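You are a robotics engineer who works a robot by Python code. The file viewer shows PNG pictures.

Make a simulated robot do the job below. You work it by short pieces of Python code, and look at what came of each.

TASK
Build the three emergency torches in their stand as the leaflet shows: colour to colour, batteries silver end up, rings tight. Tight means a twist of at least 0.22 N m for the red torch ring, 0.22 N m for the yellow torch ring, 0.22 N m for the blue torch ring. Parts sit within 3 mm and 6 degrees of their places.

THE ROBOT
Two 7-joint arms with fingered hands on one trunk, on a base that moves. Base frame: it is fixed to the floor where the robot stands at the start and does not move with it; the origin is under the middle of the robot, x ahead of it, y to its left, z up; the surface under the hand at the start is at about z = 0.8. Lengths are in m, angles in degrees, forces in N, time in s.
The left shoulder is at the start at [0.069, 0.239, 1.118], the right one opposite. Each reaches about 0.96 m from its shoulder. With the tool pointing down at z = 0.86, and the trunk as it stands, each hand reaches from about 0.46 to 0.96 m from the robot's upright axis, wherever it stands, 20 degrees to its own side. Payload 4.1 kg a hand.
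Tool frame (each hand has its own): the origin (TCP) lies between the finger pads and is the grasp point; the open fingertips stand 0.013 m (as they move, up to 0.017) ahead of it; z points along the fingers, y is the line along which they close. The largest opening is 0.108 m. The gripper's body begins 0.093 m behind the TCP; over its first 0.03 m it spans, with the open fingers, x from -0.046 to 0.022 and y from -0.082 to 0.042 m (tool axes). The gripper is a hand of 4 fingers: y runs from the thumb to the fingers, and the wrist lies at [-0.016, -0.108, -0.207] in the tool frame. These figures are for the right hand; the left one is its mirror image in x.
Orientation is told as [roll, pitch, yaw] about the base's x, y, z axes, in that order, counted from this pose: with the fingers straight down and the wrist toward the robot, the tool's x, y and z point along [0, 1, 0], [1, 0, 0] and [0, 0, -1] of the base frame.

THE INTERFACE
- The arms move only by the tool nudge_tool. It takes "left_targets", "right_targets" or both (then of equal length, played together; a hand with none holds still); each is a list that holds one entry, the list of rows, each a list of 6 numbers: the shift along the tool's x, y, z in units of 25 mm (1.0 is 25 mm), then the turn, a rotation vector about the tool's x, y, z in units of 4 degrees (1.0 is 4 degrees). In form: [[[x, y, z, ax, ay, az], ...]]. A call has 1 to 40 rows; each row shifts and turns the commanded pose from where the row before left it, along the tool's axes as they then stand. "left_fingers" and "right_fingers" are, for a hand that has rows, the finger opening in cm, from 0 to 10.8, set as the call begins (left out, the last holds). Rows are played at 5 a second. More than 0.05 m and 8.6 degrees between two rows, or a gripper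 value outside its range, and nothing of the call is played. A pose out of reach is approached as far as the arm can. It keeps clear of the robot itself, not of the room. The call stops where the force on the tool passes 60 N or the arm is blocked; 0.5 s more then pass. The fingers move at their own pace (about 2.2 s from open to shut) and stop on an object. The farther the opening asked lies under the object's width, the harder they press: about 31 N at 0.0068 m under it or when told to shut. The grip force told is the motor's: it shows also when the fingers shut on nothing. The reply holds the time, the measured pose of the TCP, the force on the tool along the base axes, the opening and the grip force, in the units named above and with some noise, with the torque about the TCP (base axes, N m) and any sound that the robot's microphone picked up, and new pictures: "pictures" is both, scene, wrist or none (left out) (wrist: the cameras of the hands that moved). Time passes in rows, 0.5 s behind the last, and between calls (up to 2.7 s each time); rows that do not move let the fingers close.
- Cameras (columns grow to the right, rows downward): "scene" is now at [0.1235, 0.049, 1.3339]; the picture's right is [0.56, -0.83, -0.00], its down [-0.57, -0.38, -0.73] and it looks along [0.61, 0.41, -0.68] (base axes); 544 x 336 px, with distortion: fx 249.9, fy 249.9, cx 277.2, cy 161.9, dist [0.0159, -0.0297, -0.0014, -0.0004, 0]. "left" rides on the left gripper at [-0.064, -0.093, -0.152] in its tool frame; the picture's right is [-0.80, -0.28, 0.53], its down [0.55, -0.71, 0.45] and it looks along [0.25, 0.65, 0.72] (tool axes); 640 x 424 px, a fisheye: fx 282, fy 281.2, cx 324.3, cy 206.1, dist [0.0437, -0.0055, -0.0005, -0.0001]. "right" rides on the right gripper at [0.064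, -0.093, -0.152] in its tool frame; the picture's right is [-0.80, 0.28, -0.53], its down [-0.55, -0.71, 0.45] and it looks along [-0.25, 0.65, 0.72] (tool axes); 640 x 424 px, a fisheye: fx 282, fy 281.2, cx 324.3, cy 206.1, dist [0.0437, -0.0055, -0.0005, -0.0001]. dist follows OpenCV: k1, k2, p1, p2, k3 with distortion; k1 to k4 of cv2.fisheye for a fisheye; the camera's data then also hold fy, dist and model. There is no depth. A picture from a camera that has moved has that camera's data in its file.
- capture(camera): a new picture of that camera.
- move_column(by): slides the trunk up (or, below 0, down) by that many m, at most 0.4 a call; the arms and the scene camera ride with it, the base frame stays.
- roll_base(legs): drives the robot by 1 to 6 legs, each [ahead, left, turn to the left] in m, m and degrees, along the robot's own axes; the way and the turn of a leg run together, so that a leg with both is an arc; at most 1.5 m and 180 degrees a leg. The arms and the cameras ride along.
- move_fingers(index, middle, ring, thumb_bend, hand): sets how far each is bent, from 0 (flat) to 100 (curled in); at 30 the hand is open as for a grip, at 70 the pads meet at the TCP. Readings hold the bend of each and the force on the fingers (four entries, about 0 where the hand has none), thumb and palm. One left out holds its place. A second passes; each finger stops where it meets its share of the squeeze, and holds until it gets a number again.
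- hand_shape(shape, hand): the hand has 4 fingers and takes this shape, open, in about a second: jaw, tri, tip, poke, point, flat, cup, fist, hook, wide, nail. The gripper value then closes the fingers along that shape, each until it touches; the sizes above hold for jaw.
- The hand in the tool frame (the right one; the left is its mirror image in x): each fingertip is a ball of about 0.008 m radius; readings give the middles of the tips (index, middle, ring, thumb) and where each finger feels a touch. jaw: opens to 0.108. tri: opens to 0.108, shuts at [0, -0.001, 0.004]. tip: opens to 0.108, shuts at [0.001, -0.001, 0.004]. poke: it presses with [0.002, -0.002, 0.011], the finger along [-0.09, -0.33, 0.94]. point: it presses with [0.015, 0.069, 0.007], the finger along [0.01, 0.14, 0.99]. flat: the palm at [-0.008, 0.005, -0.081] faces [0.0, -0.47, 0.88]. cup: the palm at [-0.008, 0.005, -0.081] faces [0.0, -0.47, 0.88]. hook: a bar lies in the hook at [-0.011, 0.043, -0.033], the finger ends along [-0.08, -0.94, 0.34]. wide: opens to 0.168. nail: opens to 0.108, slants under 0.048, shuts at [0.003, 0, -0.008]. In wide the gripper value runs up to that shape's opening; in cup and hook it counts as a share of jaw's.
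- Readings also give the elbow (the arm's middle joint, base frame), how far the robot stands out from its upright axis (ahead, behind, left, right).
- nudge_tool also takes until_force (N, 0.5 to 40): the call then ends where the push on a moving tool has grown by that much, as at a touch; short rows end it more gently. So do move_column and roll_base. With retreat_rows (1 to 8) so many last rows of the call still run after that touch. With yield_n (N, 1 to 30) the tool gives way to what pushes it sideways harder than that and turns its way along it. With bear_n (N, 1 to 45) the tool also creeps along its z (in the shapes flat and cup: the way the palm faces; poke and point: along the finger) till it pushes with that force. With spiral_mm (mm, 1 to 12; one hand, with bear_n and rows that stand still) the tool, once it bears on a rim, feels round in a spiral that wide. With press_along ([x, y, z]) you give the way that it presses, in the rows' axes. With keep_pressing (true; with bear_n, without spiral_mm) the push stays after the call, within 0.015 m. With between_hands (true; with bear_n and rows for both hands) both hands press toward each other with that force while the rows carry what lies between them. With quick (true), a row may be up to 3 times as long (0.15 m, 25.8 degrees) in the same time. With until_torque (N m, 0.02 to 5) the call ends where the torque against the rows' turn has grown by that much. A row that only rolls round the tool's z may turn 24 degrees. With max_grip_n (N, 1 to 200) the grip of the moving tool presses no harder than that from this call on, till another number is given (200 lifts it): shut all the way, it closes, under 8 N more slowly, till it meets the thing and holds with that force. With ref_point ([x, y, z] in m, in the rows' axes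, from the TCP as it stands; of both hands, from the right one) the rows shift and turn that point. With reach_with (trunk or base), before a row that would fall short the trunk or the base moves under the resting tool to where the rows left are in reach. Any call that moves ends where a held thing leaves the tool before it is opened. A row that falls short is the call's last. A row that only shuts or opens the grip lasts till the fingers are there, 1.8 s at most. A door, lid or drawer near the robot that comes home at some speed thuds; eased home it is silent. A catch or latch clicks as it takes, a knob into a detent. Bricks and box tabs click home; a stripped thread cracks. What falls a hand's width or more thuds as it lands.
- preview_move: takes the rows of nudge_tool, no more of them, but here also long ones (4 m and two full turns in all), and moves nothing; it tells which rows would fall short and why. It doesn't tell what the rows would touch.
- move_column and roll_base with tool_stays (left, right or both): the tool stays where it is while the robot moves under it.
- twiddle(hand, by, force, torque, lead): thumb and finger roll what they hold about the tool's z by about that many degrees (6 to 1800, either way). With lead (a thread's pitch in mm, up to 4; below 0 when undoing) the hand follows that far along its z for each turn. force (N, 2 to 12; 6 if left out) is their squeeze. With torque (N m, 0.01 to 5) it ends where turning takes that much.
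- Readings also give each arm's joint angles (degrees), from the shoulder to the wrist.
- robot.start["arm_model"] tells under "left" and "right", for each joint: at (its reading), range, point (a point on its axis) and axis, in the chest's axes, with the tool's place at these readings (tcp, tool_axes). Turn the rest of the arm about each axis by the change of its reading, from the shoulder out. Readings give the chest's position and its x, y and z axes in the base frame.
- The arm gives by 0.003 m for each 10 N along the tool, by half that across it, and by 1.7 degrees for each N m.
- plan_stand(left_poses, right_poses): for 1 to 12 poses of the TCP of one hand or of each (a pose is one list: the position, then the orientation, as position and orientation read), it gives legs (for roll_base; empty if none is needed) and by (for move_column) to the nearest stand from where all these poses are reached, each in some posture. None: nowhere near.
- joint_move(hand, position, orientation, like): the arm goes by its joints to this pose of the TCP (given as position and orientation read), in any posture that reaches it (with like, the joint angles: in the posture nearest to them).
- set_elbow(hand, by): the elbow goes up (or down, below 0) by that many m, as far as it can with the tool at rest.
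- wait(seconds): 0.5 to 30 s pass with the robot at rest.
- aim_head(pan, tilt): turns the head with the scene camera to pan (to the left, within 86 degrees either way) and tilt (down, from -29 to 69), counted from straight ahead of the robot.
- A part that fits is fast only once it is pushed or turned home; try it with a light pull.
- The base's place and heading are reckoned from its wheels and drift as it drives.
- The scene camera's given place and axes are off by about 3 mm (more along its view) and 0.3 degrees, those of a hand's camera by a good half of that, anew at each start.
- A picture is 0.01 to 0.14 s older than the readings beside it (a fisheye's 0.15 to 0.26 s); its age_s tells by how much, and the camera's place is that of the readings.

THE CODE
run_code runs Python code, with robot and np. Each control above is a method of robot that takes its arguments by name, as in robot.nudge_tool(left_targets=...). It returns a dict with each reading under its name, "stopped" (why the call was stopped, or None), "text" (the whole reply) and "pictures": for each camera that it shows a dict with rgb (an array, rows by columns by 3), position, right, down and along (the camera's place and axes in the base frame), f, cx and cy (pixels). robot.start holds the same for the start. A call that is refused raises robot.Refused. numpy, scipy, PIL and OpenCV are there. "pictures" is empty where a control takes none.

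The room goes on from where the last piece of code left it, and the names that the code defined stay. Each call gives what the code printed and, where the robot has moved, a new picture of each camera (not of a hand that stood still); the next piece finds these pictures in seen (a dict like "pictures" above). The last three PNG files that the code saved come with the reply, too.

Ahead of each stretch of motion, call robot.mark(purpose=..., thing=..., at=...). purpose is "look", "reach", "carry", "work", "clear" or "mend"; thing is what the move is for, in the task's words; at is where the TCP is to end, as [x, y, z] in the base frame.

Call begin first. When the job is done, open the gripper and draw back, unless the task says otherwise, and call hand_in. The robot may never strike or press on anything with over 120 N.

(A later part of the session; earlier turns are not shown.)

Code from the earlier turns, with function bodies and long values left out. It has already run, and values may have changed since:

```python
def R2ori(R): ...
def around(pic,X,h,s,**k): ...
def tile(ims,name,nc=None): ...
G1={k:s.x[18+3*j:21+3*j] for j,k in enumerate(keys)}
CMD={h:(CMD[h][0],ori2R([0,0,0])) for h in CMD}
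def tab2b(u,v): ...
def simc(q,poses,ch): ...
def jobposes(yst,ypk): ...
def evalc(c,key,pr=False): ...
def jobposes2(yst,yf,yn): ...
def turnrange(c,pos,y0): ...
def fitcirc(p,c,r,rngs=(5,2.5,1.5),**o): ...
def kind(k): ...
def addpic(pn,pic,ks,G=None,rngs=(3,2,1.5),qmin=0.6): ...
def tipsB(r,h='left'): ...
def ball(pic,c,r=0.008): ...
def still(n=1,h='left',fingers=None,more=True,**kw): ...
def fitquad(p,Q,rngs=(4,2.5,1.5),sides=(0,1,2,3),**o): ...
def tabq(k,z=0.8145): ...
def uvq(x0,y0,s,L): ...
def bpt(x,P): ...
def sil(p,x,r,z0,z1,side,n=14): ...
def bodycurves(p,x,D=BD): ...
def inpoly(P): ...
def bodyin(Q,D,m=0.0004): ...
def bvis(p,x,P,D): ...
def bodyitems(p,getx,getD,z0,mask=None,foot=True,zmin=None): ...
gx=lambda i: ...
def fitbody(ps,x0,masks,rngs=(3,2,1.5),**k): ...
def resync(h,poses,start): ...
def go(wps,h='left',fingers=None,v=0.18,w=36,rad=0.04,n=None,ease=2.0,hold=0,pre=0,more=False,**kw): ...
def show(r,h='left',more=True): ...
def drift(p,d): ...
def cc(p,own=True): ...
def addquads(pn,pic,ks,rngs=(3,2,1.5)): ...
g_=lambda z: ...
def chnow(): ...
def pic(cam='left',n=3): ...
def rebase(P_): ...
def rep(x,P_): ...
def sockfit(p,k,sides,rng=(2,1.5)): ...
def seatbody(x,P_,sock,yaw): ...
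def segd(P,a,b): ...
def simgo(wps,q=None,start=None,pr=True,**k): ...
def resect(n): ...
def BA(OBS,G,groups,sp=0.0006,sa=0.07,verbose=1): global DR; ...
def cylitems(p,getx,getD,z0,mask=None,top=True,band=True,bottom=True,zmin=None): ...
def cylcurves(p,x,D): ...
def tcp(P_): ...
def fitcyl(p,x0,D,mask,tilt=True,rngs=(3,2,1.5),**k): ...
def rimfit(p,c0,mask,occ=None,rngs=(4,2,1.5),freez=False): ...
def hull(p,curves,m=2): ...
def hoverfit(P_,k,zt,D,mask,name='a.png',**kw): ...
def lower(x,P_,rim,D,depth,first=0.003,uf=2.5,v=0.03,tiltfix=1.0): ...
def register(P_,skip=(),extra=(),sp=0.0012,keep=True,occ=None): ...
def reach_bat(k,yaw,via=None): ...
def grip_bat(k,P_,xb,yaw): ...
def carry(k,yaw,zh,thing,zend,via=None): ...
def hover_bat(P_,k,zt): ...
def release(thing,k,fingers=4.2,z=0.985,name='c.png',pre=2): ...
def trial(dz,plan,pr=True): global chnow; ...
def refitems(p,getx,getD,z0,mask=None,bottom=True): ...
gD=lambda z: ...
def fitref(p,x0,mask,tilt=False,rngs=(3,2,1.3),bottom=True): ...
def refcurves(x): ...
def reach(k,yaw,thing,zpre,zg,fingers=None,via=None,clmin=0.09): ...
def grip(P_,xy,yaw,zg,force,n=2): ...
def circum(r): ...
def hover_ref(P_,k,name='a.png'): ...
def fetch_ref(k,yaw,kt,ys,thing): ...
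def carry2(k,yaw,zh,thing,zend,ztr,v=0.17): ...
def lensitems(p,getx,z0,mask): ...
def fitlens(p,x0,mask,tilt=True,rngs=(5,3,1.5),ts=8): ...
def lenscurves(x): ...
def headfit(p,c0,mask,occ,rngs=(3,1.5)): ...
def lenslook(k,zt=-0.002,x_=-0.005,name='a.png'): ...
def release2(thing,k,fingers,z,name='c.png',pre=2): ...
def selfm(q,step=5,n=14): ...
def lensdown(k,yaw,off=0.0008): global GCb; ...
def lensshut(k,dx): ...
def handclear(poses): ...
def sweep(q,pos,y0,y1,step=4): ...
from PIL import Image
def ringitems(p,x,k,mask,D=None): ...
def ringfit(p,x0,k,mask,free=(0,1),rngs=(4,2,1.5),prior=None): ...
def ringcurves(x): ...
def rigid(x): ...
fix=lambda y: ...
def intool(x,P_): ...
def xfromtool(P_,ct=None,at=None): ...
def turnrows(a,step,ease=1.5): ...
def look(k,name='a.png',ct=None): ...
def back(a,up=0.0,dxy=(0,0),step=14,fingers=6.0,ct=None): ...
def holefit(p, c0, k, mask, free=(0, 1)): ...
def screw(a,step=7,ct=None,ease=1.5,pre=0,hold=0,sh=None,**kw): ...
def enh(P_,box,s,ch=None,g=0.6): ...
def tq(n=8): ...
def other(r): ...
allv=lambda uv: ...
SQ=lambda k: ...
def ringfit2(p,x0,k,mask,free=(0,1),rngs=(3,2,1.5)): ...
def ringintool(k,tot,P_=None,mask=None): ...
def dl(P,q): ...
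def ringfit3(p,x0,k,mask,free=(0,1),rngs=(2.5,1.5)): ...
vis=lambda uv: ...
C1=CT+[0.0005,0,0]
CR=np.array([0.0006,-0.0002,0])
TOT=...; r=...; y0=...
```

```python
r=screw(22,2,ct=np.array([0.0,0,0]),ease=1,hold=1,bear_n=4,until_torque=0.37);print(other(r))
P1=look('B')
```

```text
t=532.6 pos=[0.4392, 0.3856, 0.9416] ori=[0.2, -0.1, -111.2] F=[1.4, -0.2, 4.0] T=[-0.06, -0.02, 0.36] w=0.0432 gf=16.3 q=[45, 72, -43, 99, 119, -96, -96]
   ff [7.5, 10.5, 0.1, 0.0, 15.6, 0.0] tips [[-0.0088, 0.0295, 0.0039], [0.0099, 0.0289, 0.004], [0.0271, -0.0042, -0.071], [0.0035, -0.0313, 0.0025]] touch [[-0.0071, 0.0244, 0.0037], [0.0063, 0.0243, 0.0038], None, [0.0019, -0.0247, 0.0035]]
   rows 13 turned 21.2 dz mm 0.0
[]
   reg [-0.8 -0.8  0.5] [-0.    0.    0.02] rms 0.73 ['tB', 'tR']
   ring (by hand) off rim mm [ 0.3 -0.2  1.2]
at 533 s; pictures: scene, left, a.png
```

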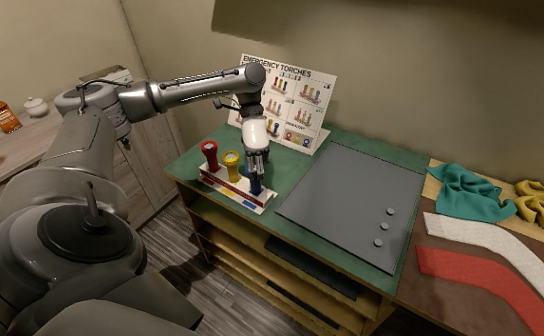

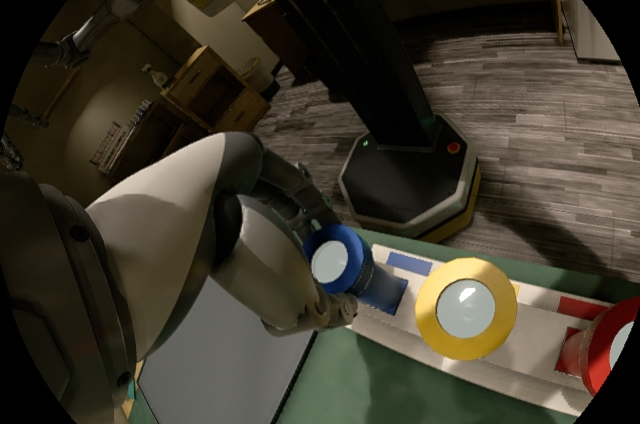

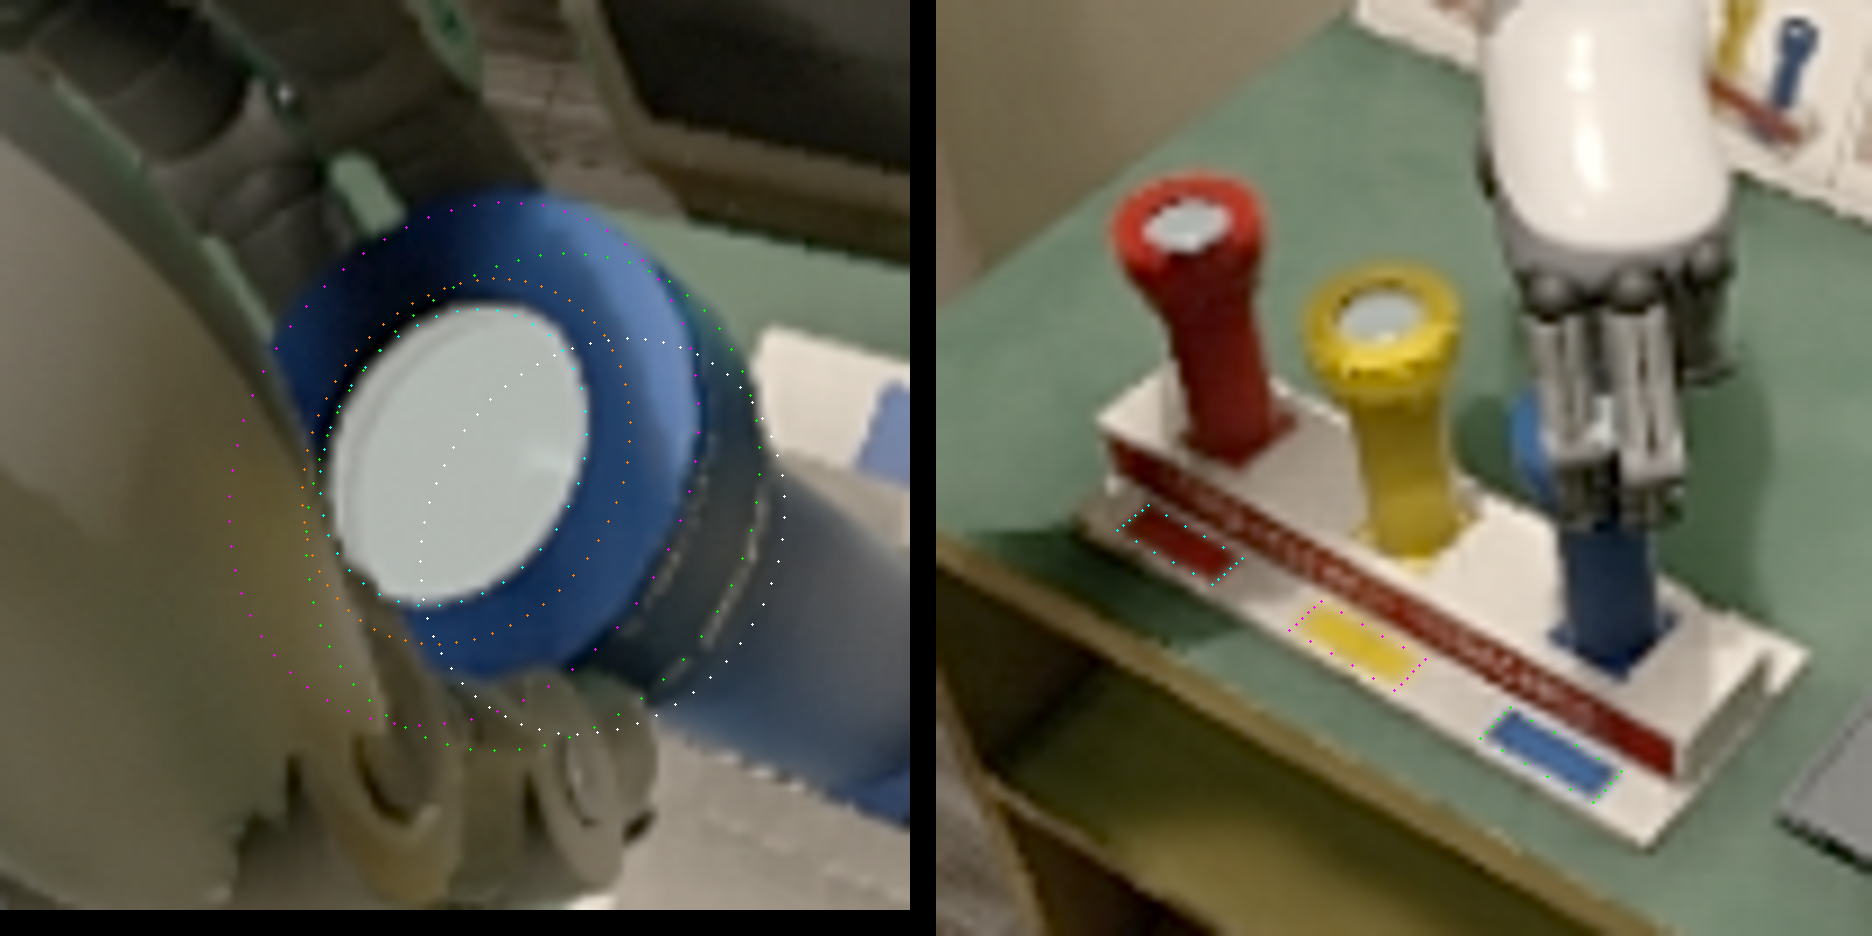

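```python
c0=CMD['left'][0];y0=R2ori(CMD['left'][1])[2]
wps=[([c0[0],c0[1],1.01],y0),([0.43,0.36,1.09],-100)]
e,Q,cl,ep=simgo(wps,rad=0.03);assert e<0.002 and cl>0.1
robot.mark(purpose='clear',thing='blue torch ring',at=[0.43,0.36,1.09])
r=still(1,fingers=6.6,more=False)
r=go(wps,fingers=10.8,v=0.15,rad=0.03,hold=2,ease=2.5,more=True);print(other(r))
Pf=pic('left',5);register(Pf,skip=['topB'],keep=False,sp=0.002);p=cc(Pf)
S_=pic('scene',6);R_=pic('right',5)
for k in 'RYB':
    xx=ringfit(p,np.r_[G1['top'+k]+[0,0,0.003],0,0],k,allv,(0,1),rngs=(4,2,1.5));print(k,((xx[:3]-G1['top'+k])*1e3).round(1))
around(p,G1['topY']+[0,0,-0.04],130,6,gamma=0.75).save('a.png')
tile([around(cc(S_),G1['sY']+[0,0,0.04],55,9,gamma=0.75),around(cc(R_),G1['sY']+[0,0,0.03],55,9,gamma=0.75)],'b.png')
Image.fromarray(np.clip(S_['rgb'],0,255).astype(np.uint8)).resize((1632,1008),Image.BICUBIC).save('c.png')
```

```text
sim q [ 54.  82. -36. 107. 133. -96. -77.] err 0.0000 margins [112.  65. 104.  37.  31.  15.  77.] q2max 82 elbow zmin 1.19 arm axis to torch 0.213
t=535.0 pos=[0.4379, 0.3857, 0.9418] ori=[0.2, -0.2, -110.7] F=[-0.1, -0.4, -0.1] T=[-0.01, -0.03, 0.01] w=0.0672 gf=0.1 q=[45, 72, -43, 99, 119, -96, -96]
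   extra {'left_mean force': [0.6, -0.51, 0.23]}
t=537.2 pos=[0.4296, 0.3603, 1.0887] ori=[-0.1, 0.1, -100.6] F=[0.0, 0.1, 0.2] T=[0.02, -0.01, 0.01] w=0.1043 gf=0.1 q=[54, 82, -37, 107, 133, -96, -77]
   ff [0.1, 0.0, 0.0, 0.1, 0.1, 0.0] tips [[-0.0096, 0.0622, 0.0029], [0.0094, 0.0621, 0.0048], [0.0262, -0.0083, -0.0601], [0.0065, -0.0612, 0.002]] touch None
   extra {'left_mean force': [0.17, -0.1, -0.03]}
   rows 10 err mm [-0.4  0.3 -1.3] deg [ 0.12  0.08 -0.6 ]
[]
   reg [-0.2 -1.5 -0.9] [-0.02  0.   -0.01] rms 0.29 ['tB', 'tR', 'tY']
   fit n=70 med=0.35 in=0.64
R [-0.9 -1.1  3. ]
   fit n=175 med=0.46 in=0.65
Y [ 0.4 -0.   3. ]
   fit n=156 med=0.48 in=0.61
B [ 0.6 -0.9  3. ]
at 537 s; pictures: scene, left, a.png, b.png, c.png
```

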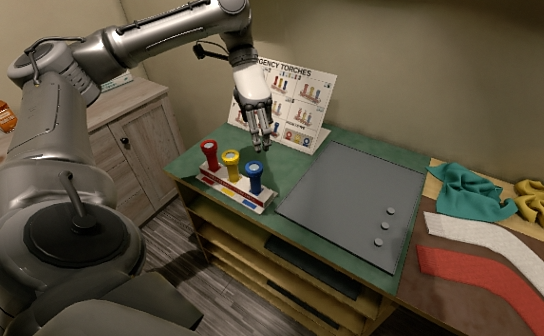

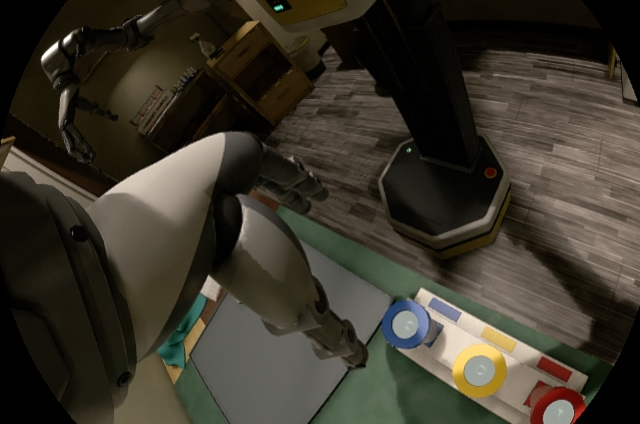

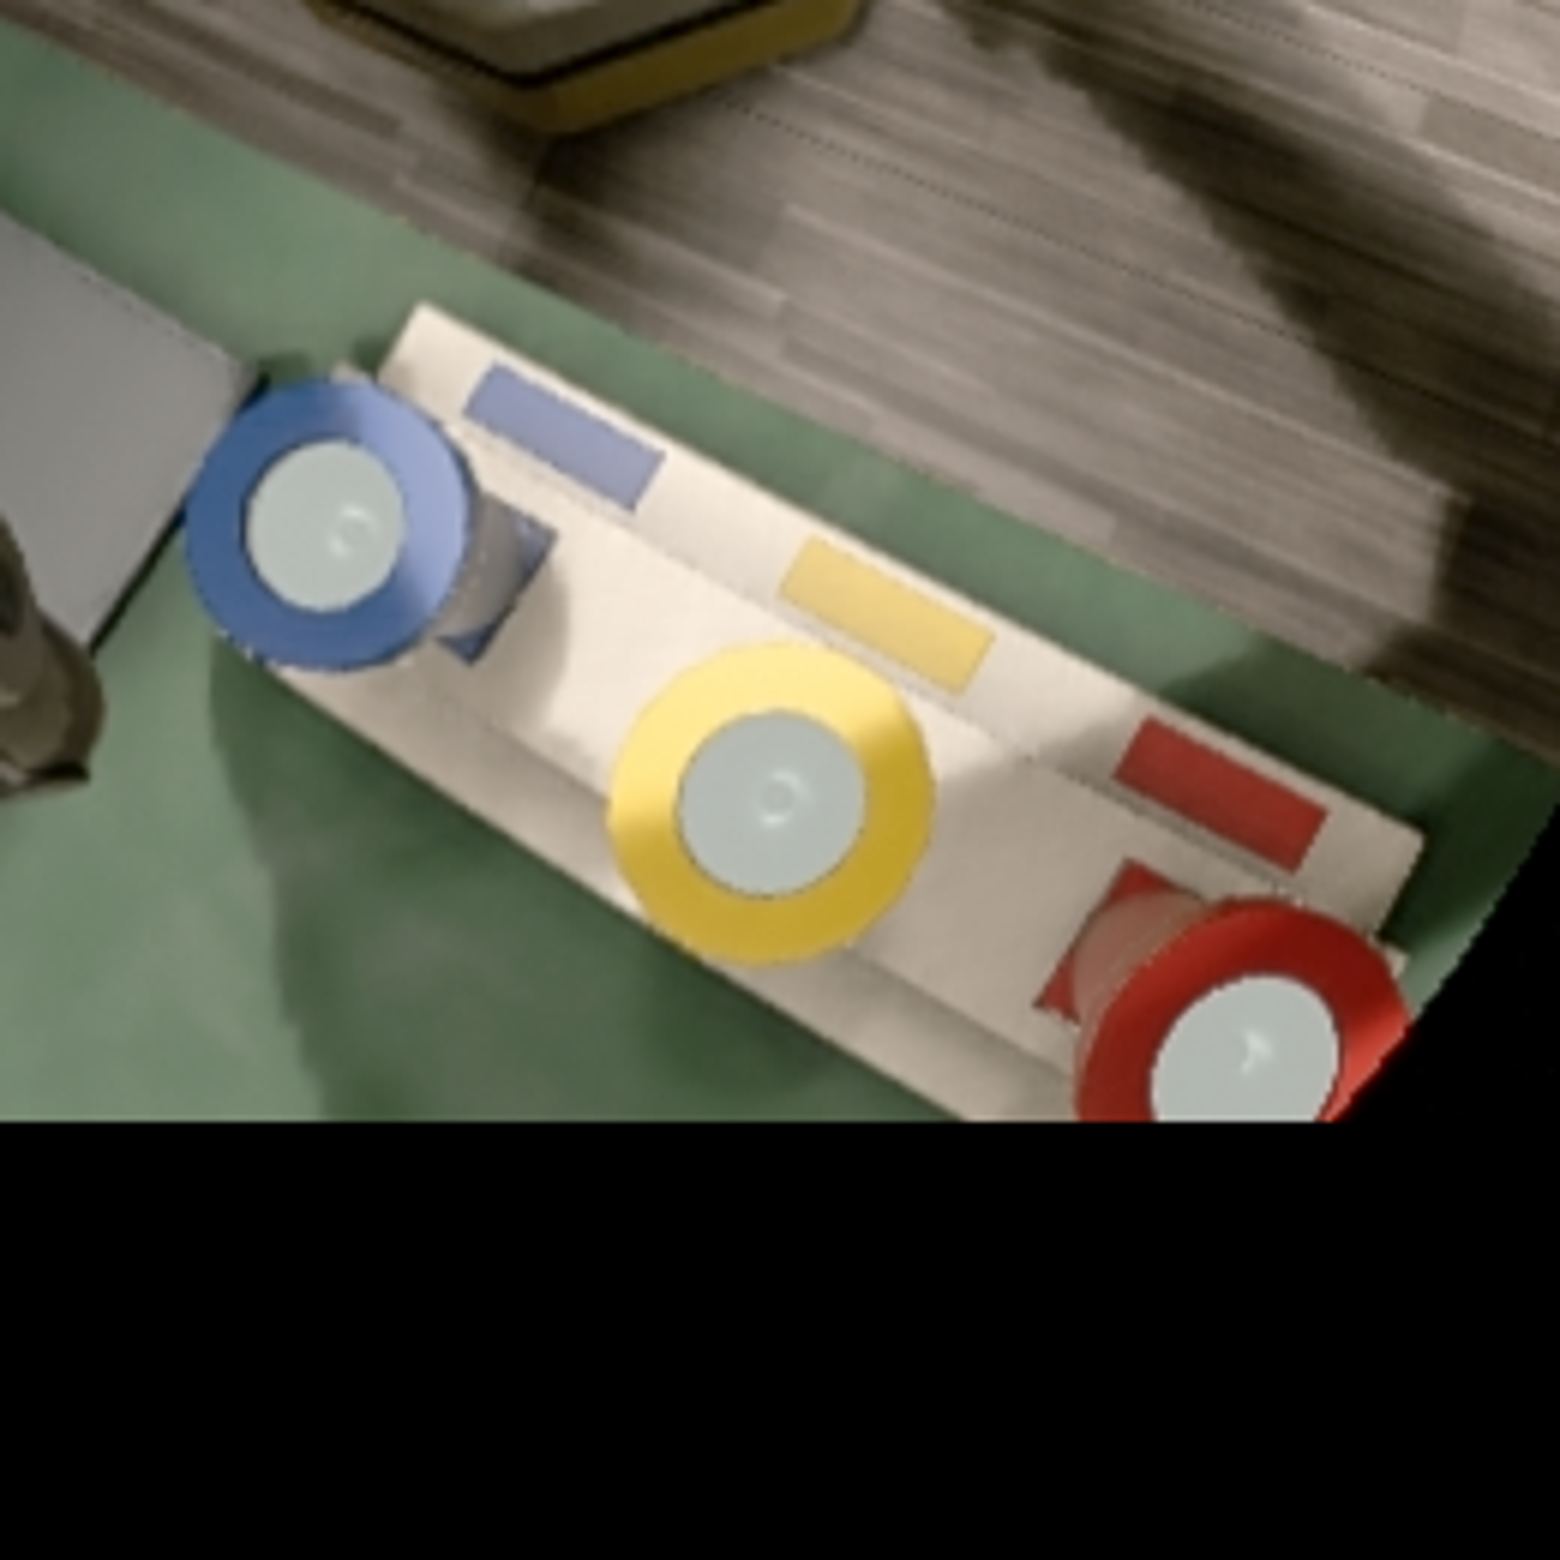

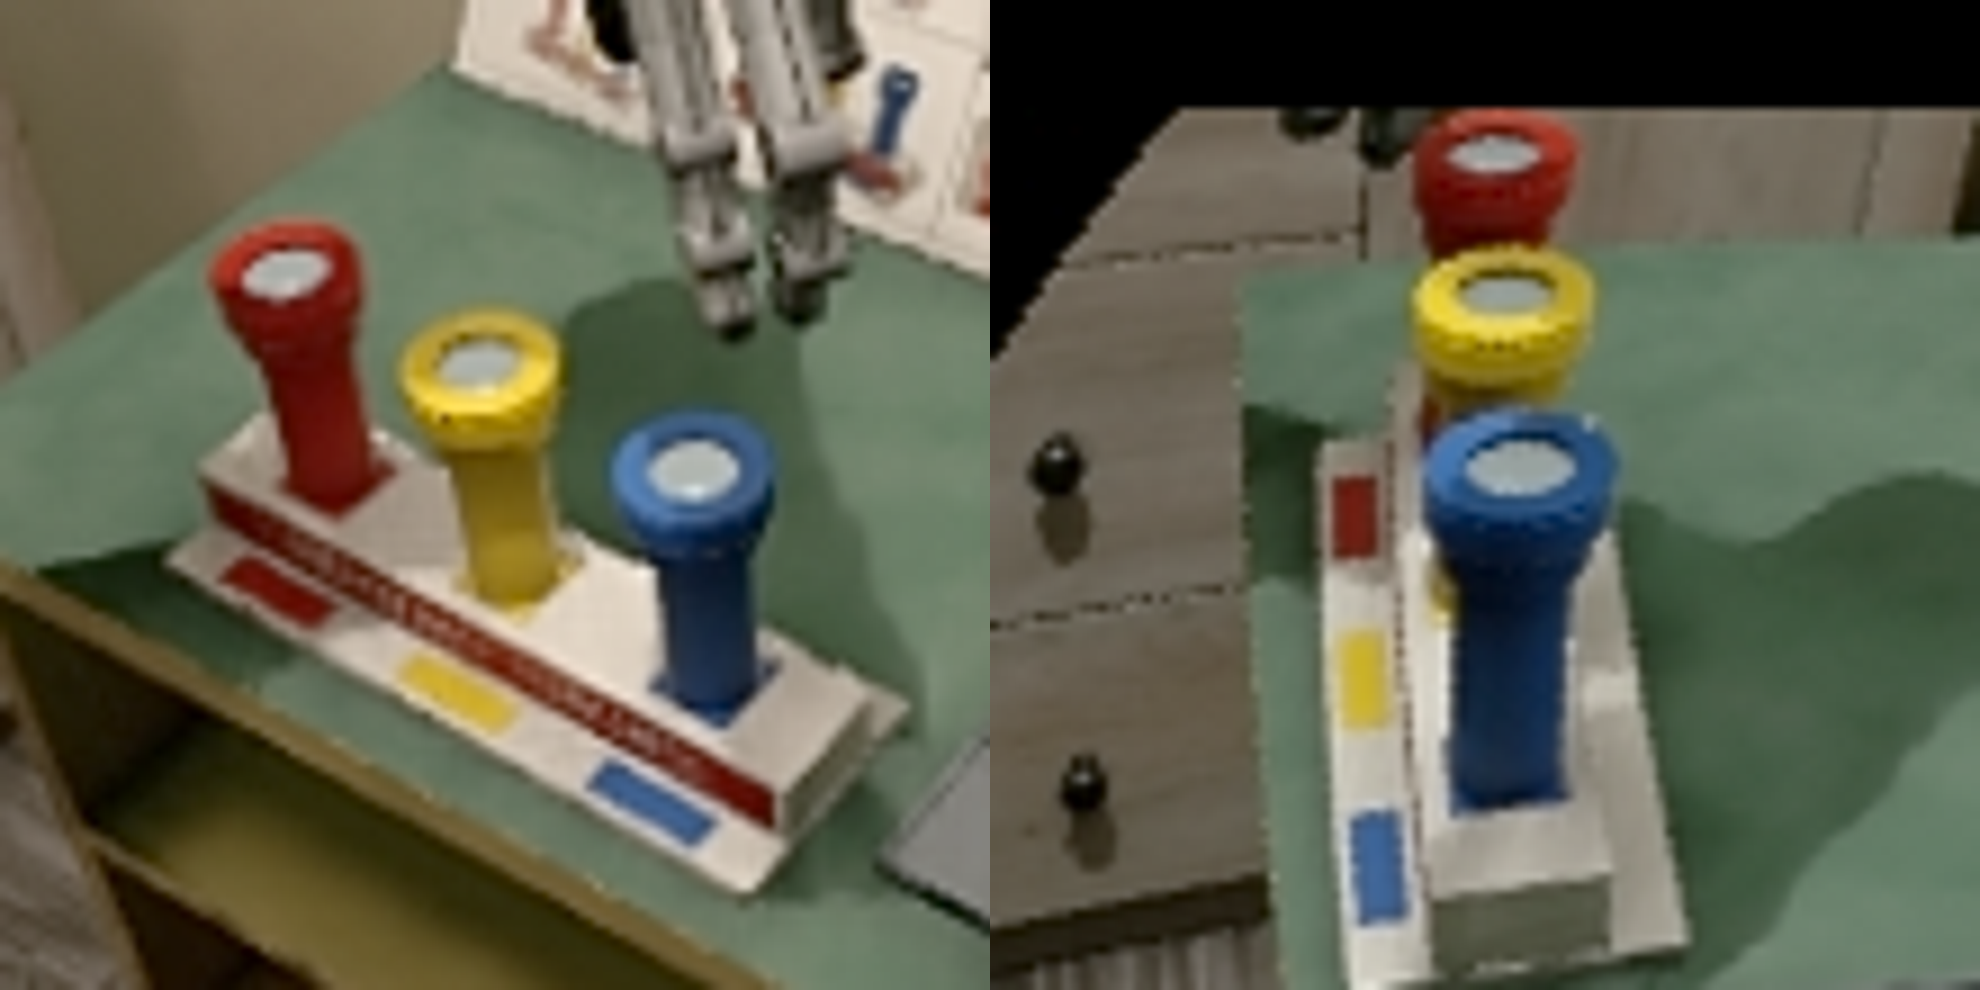

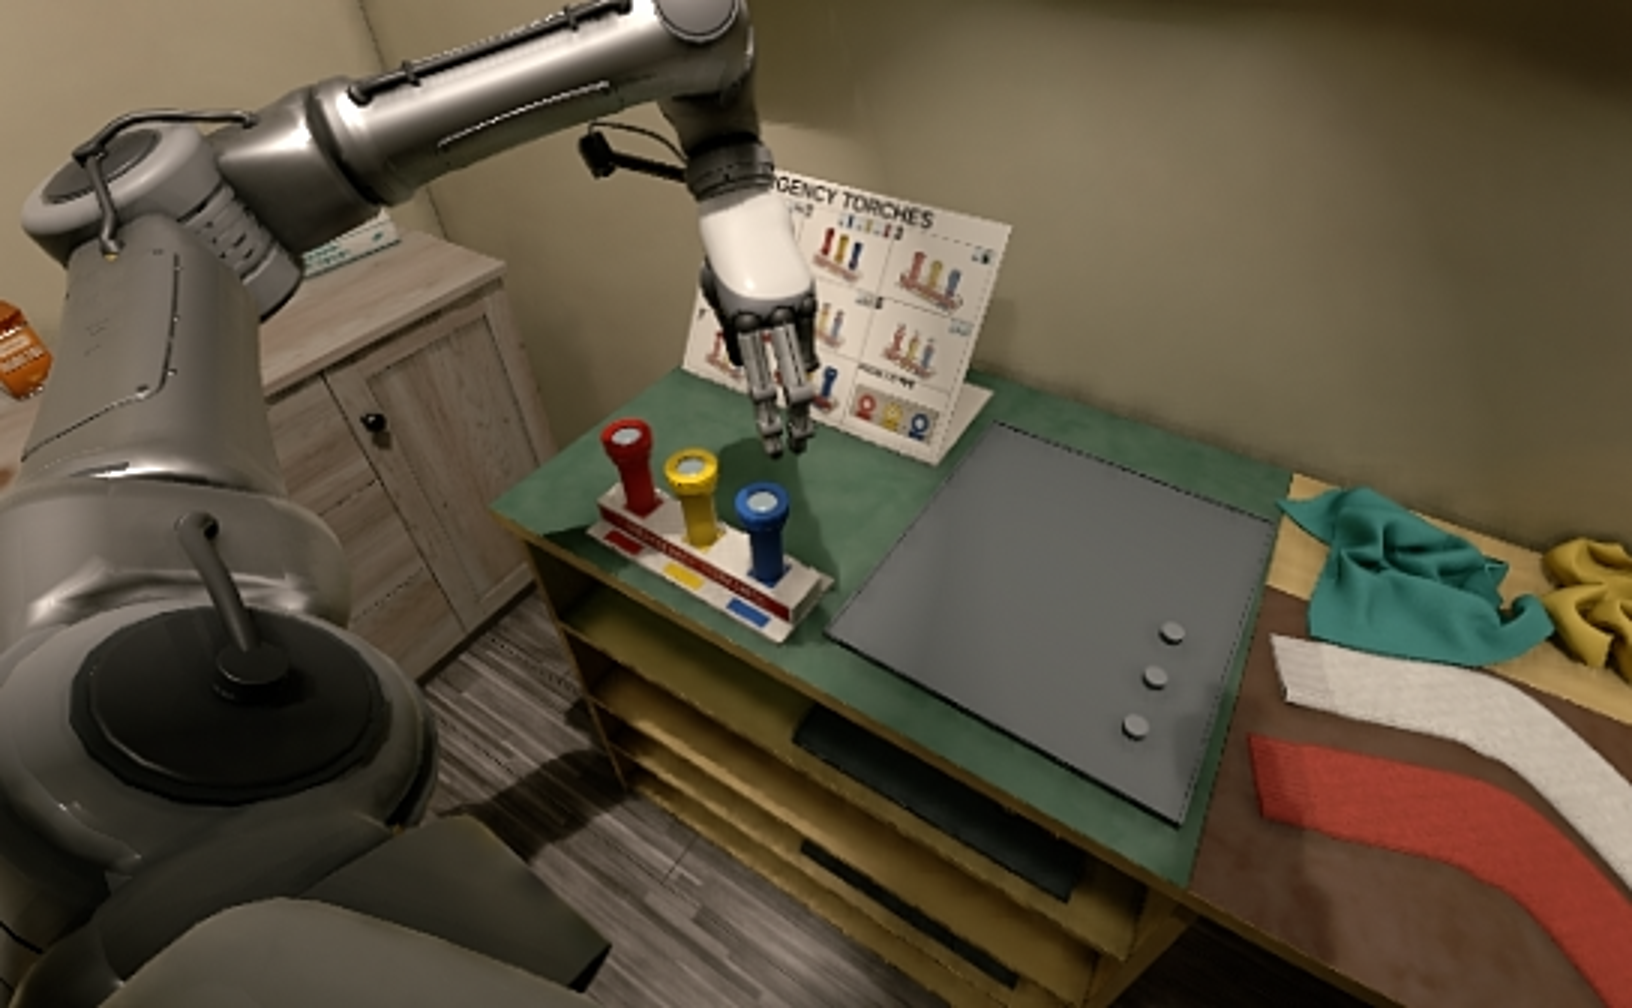

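Request:
hand_in()

```text
Handed in.
```

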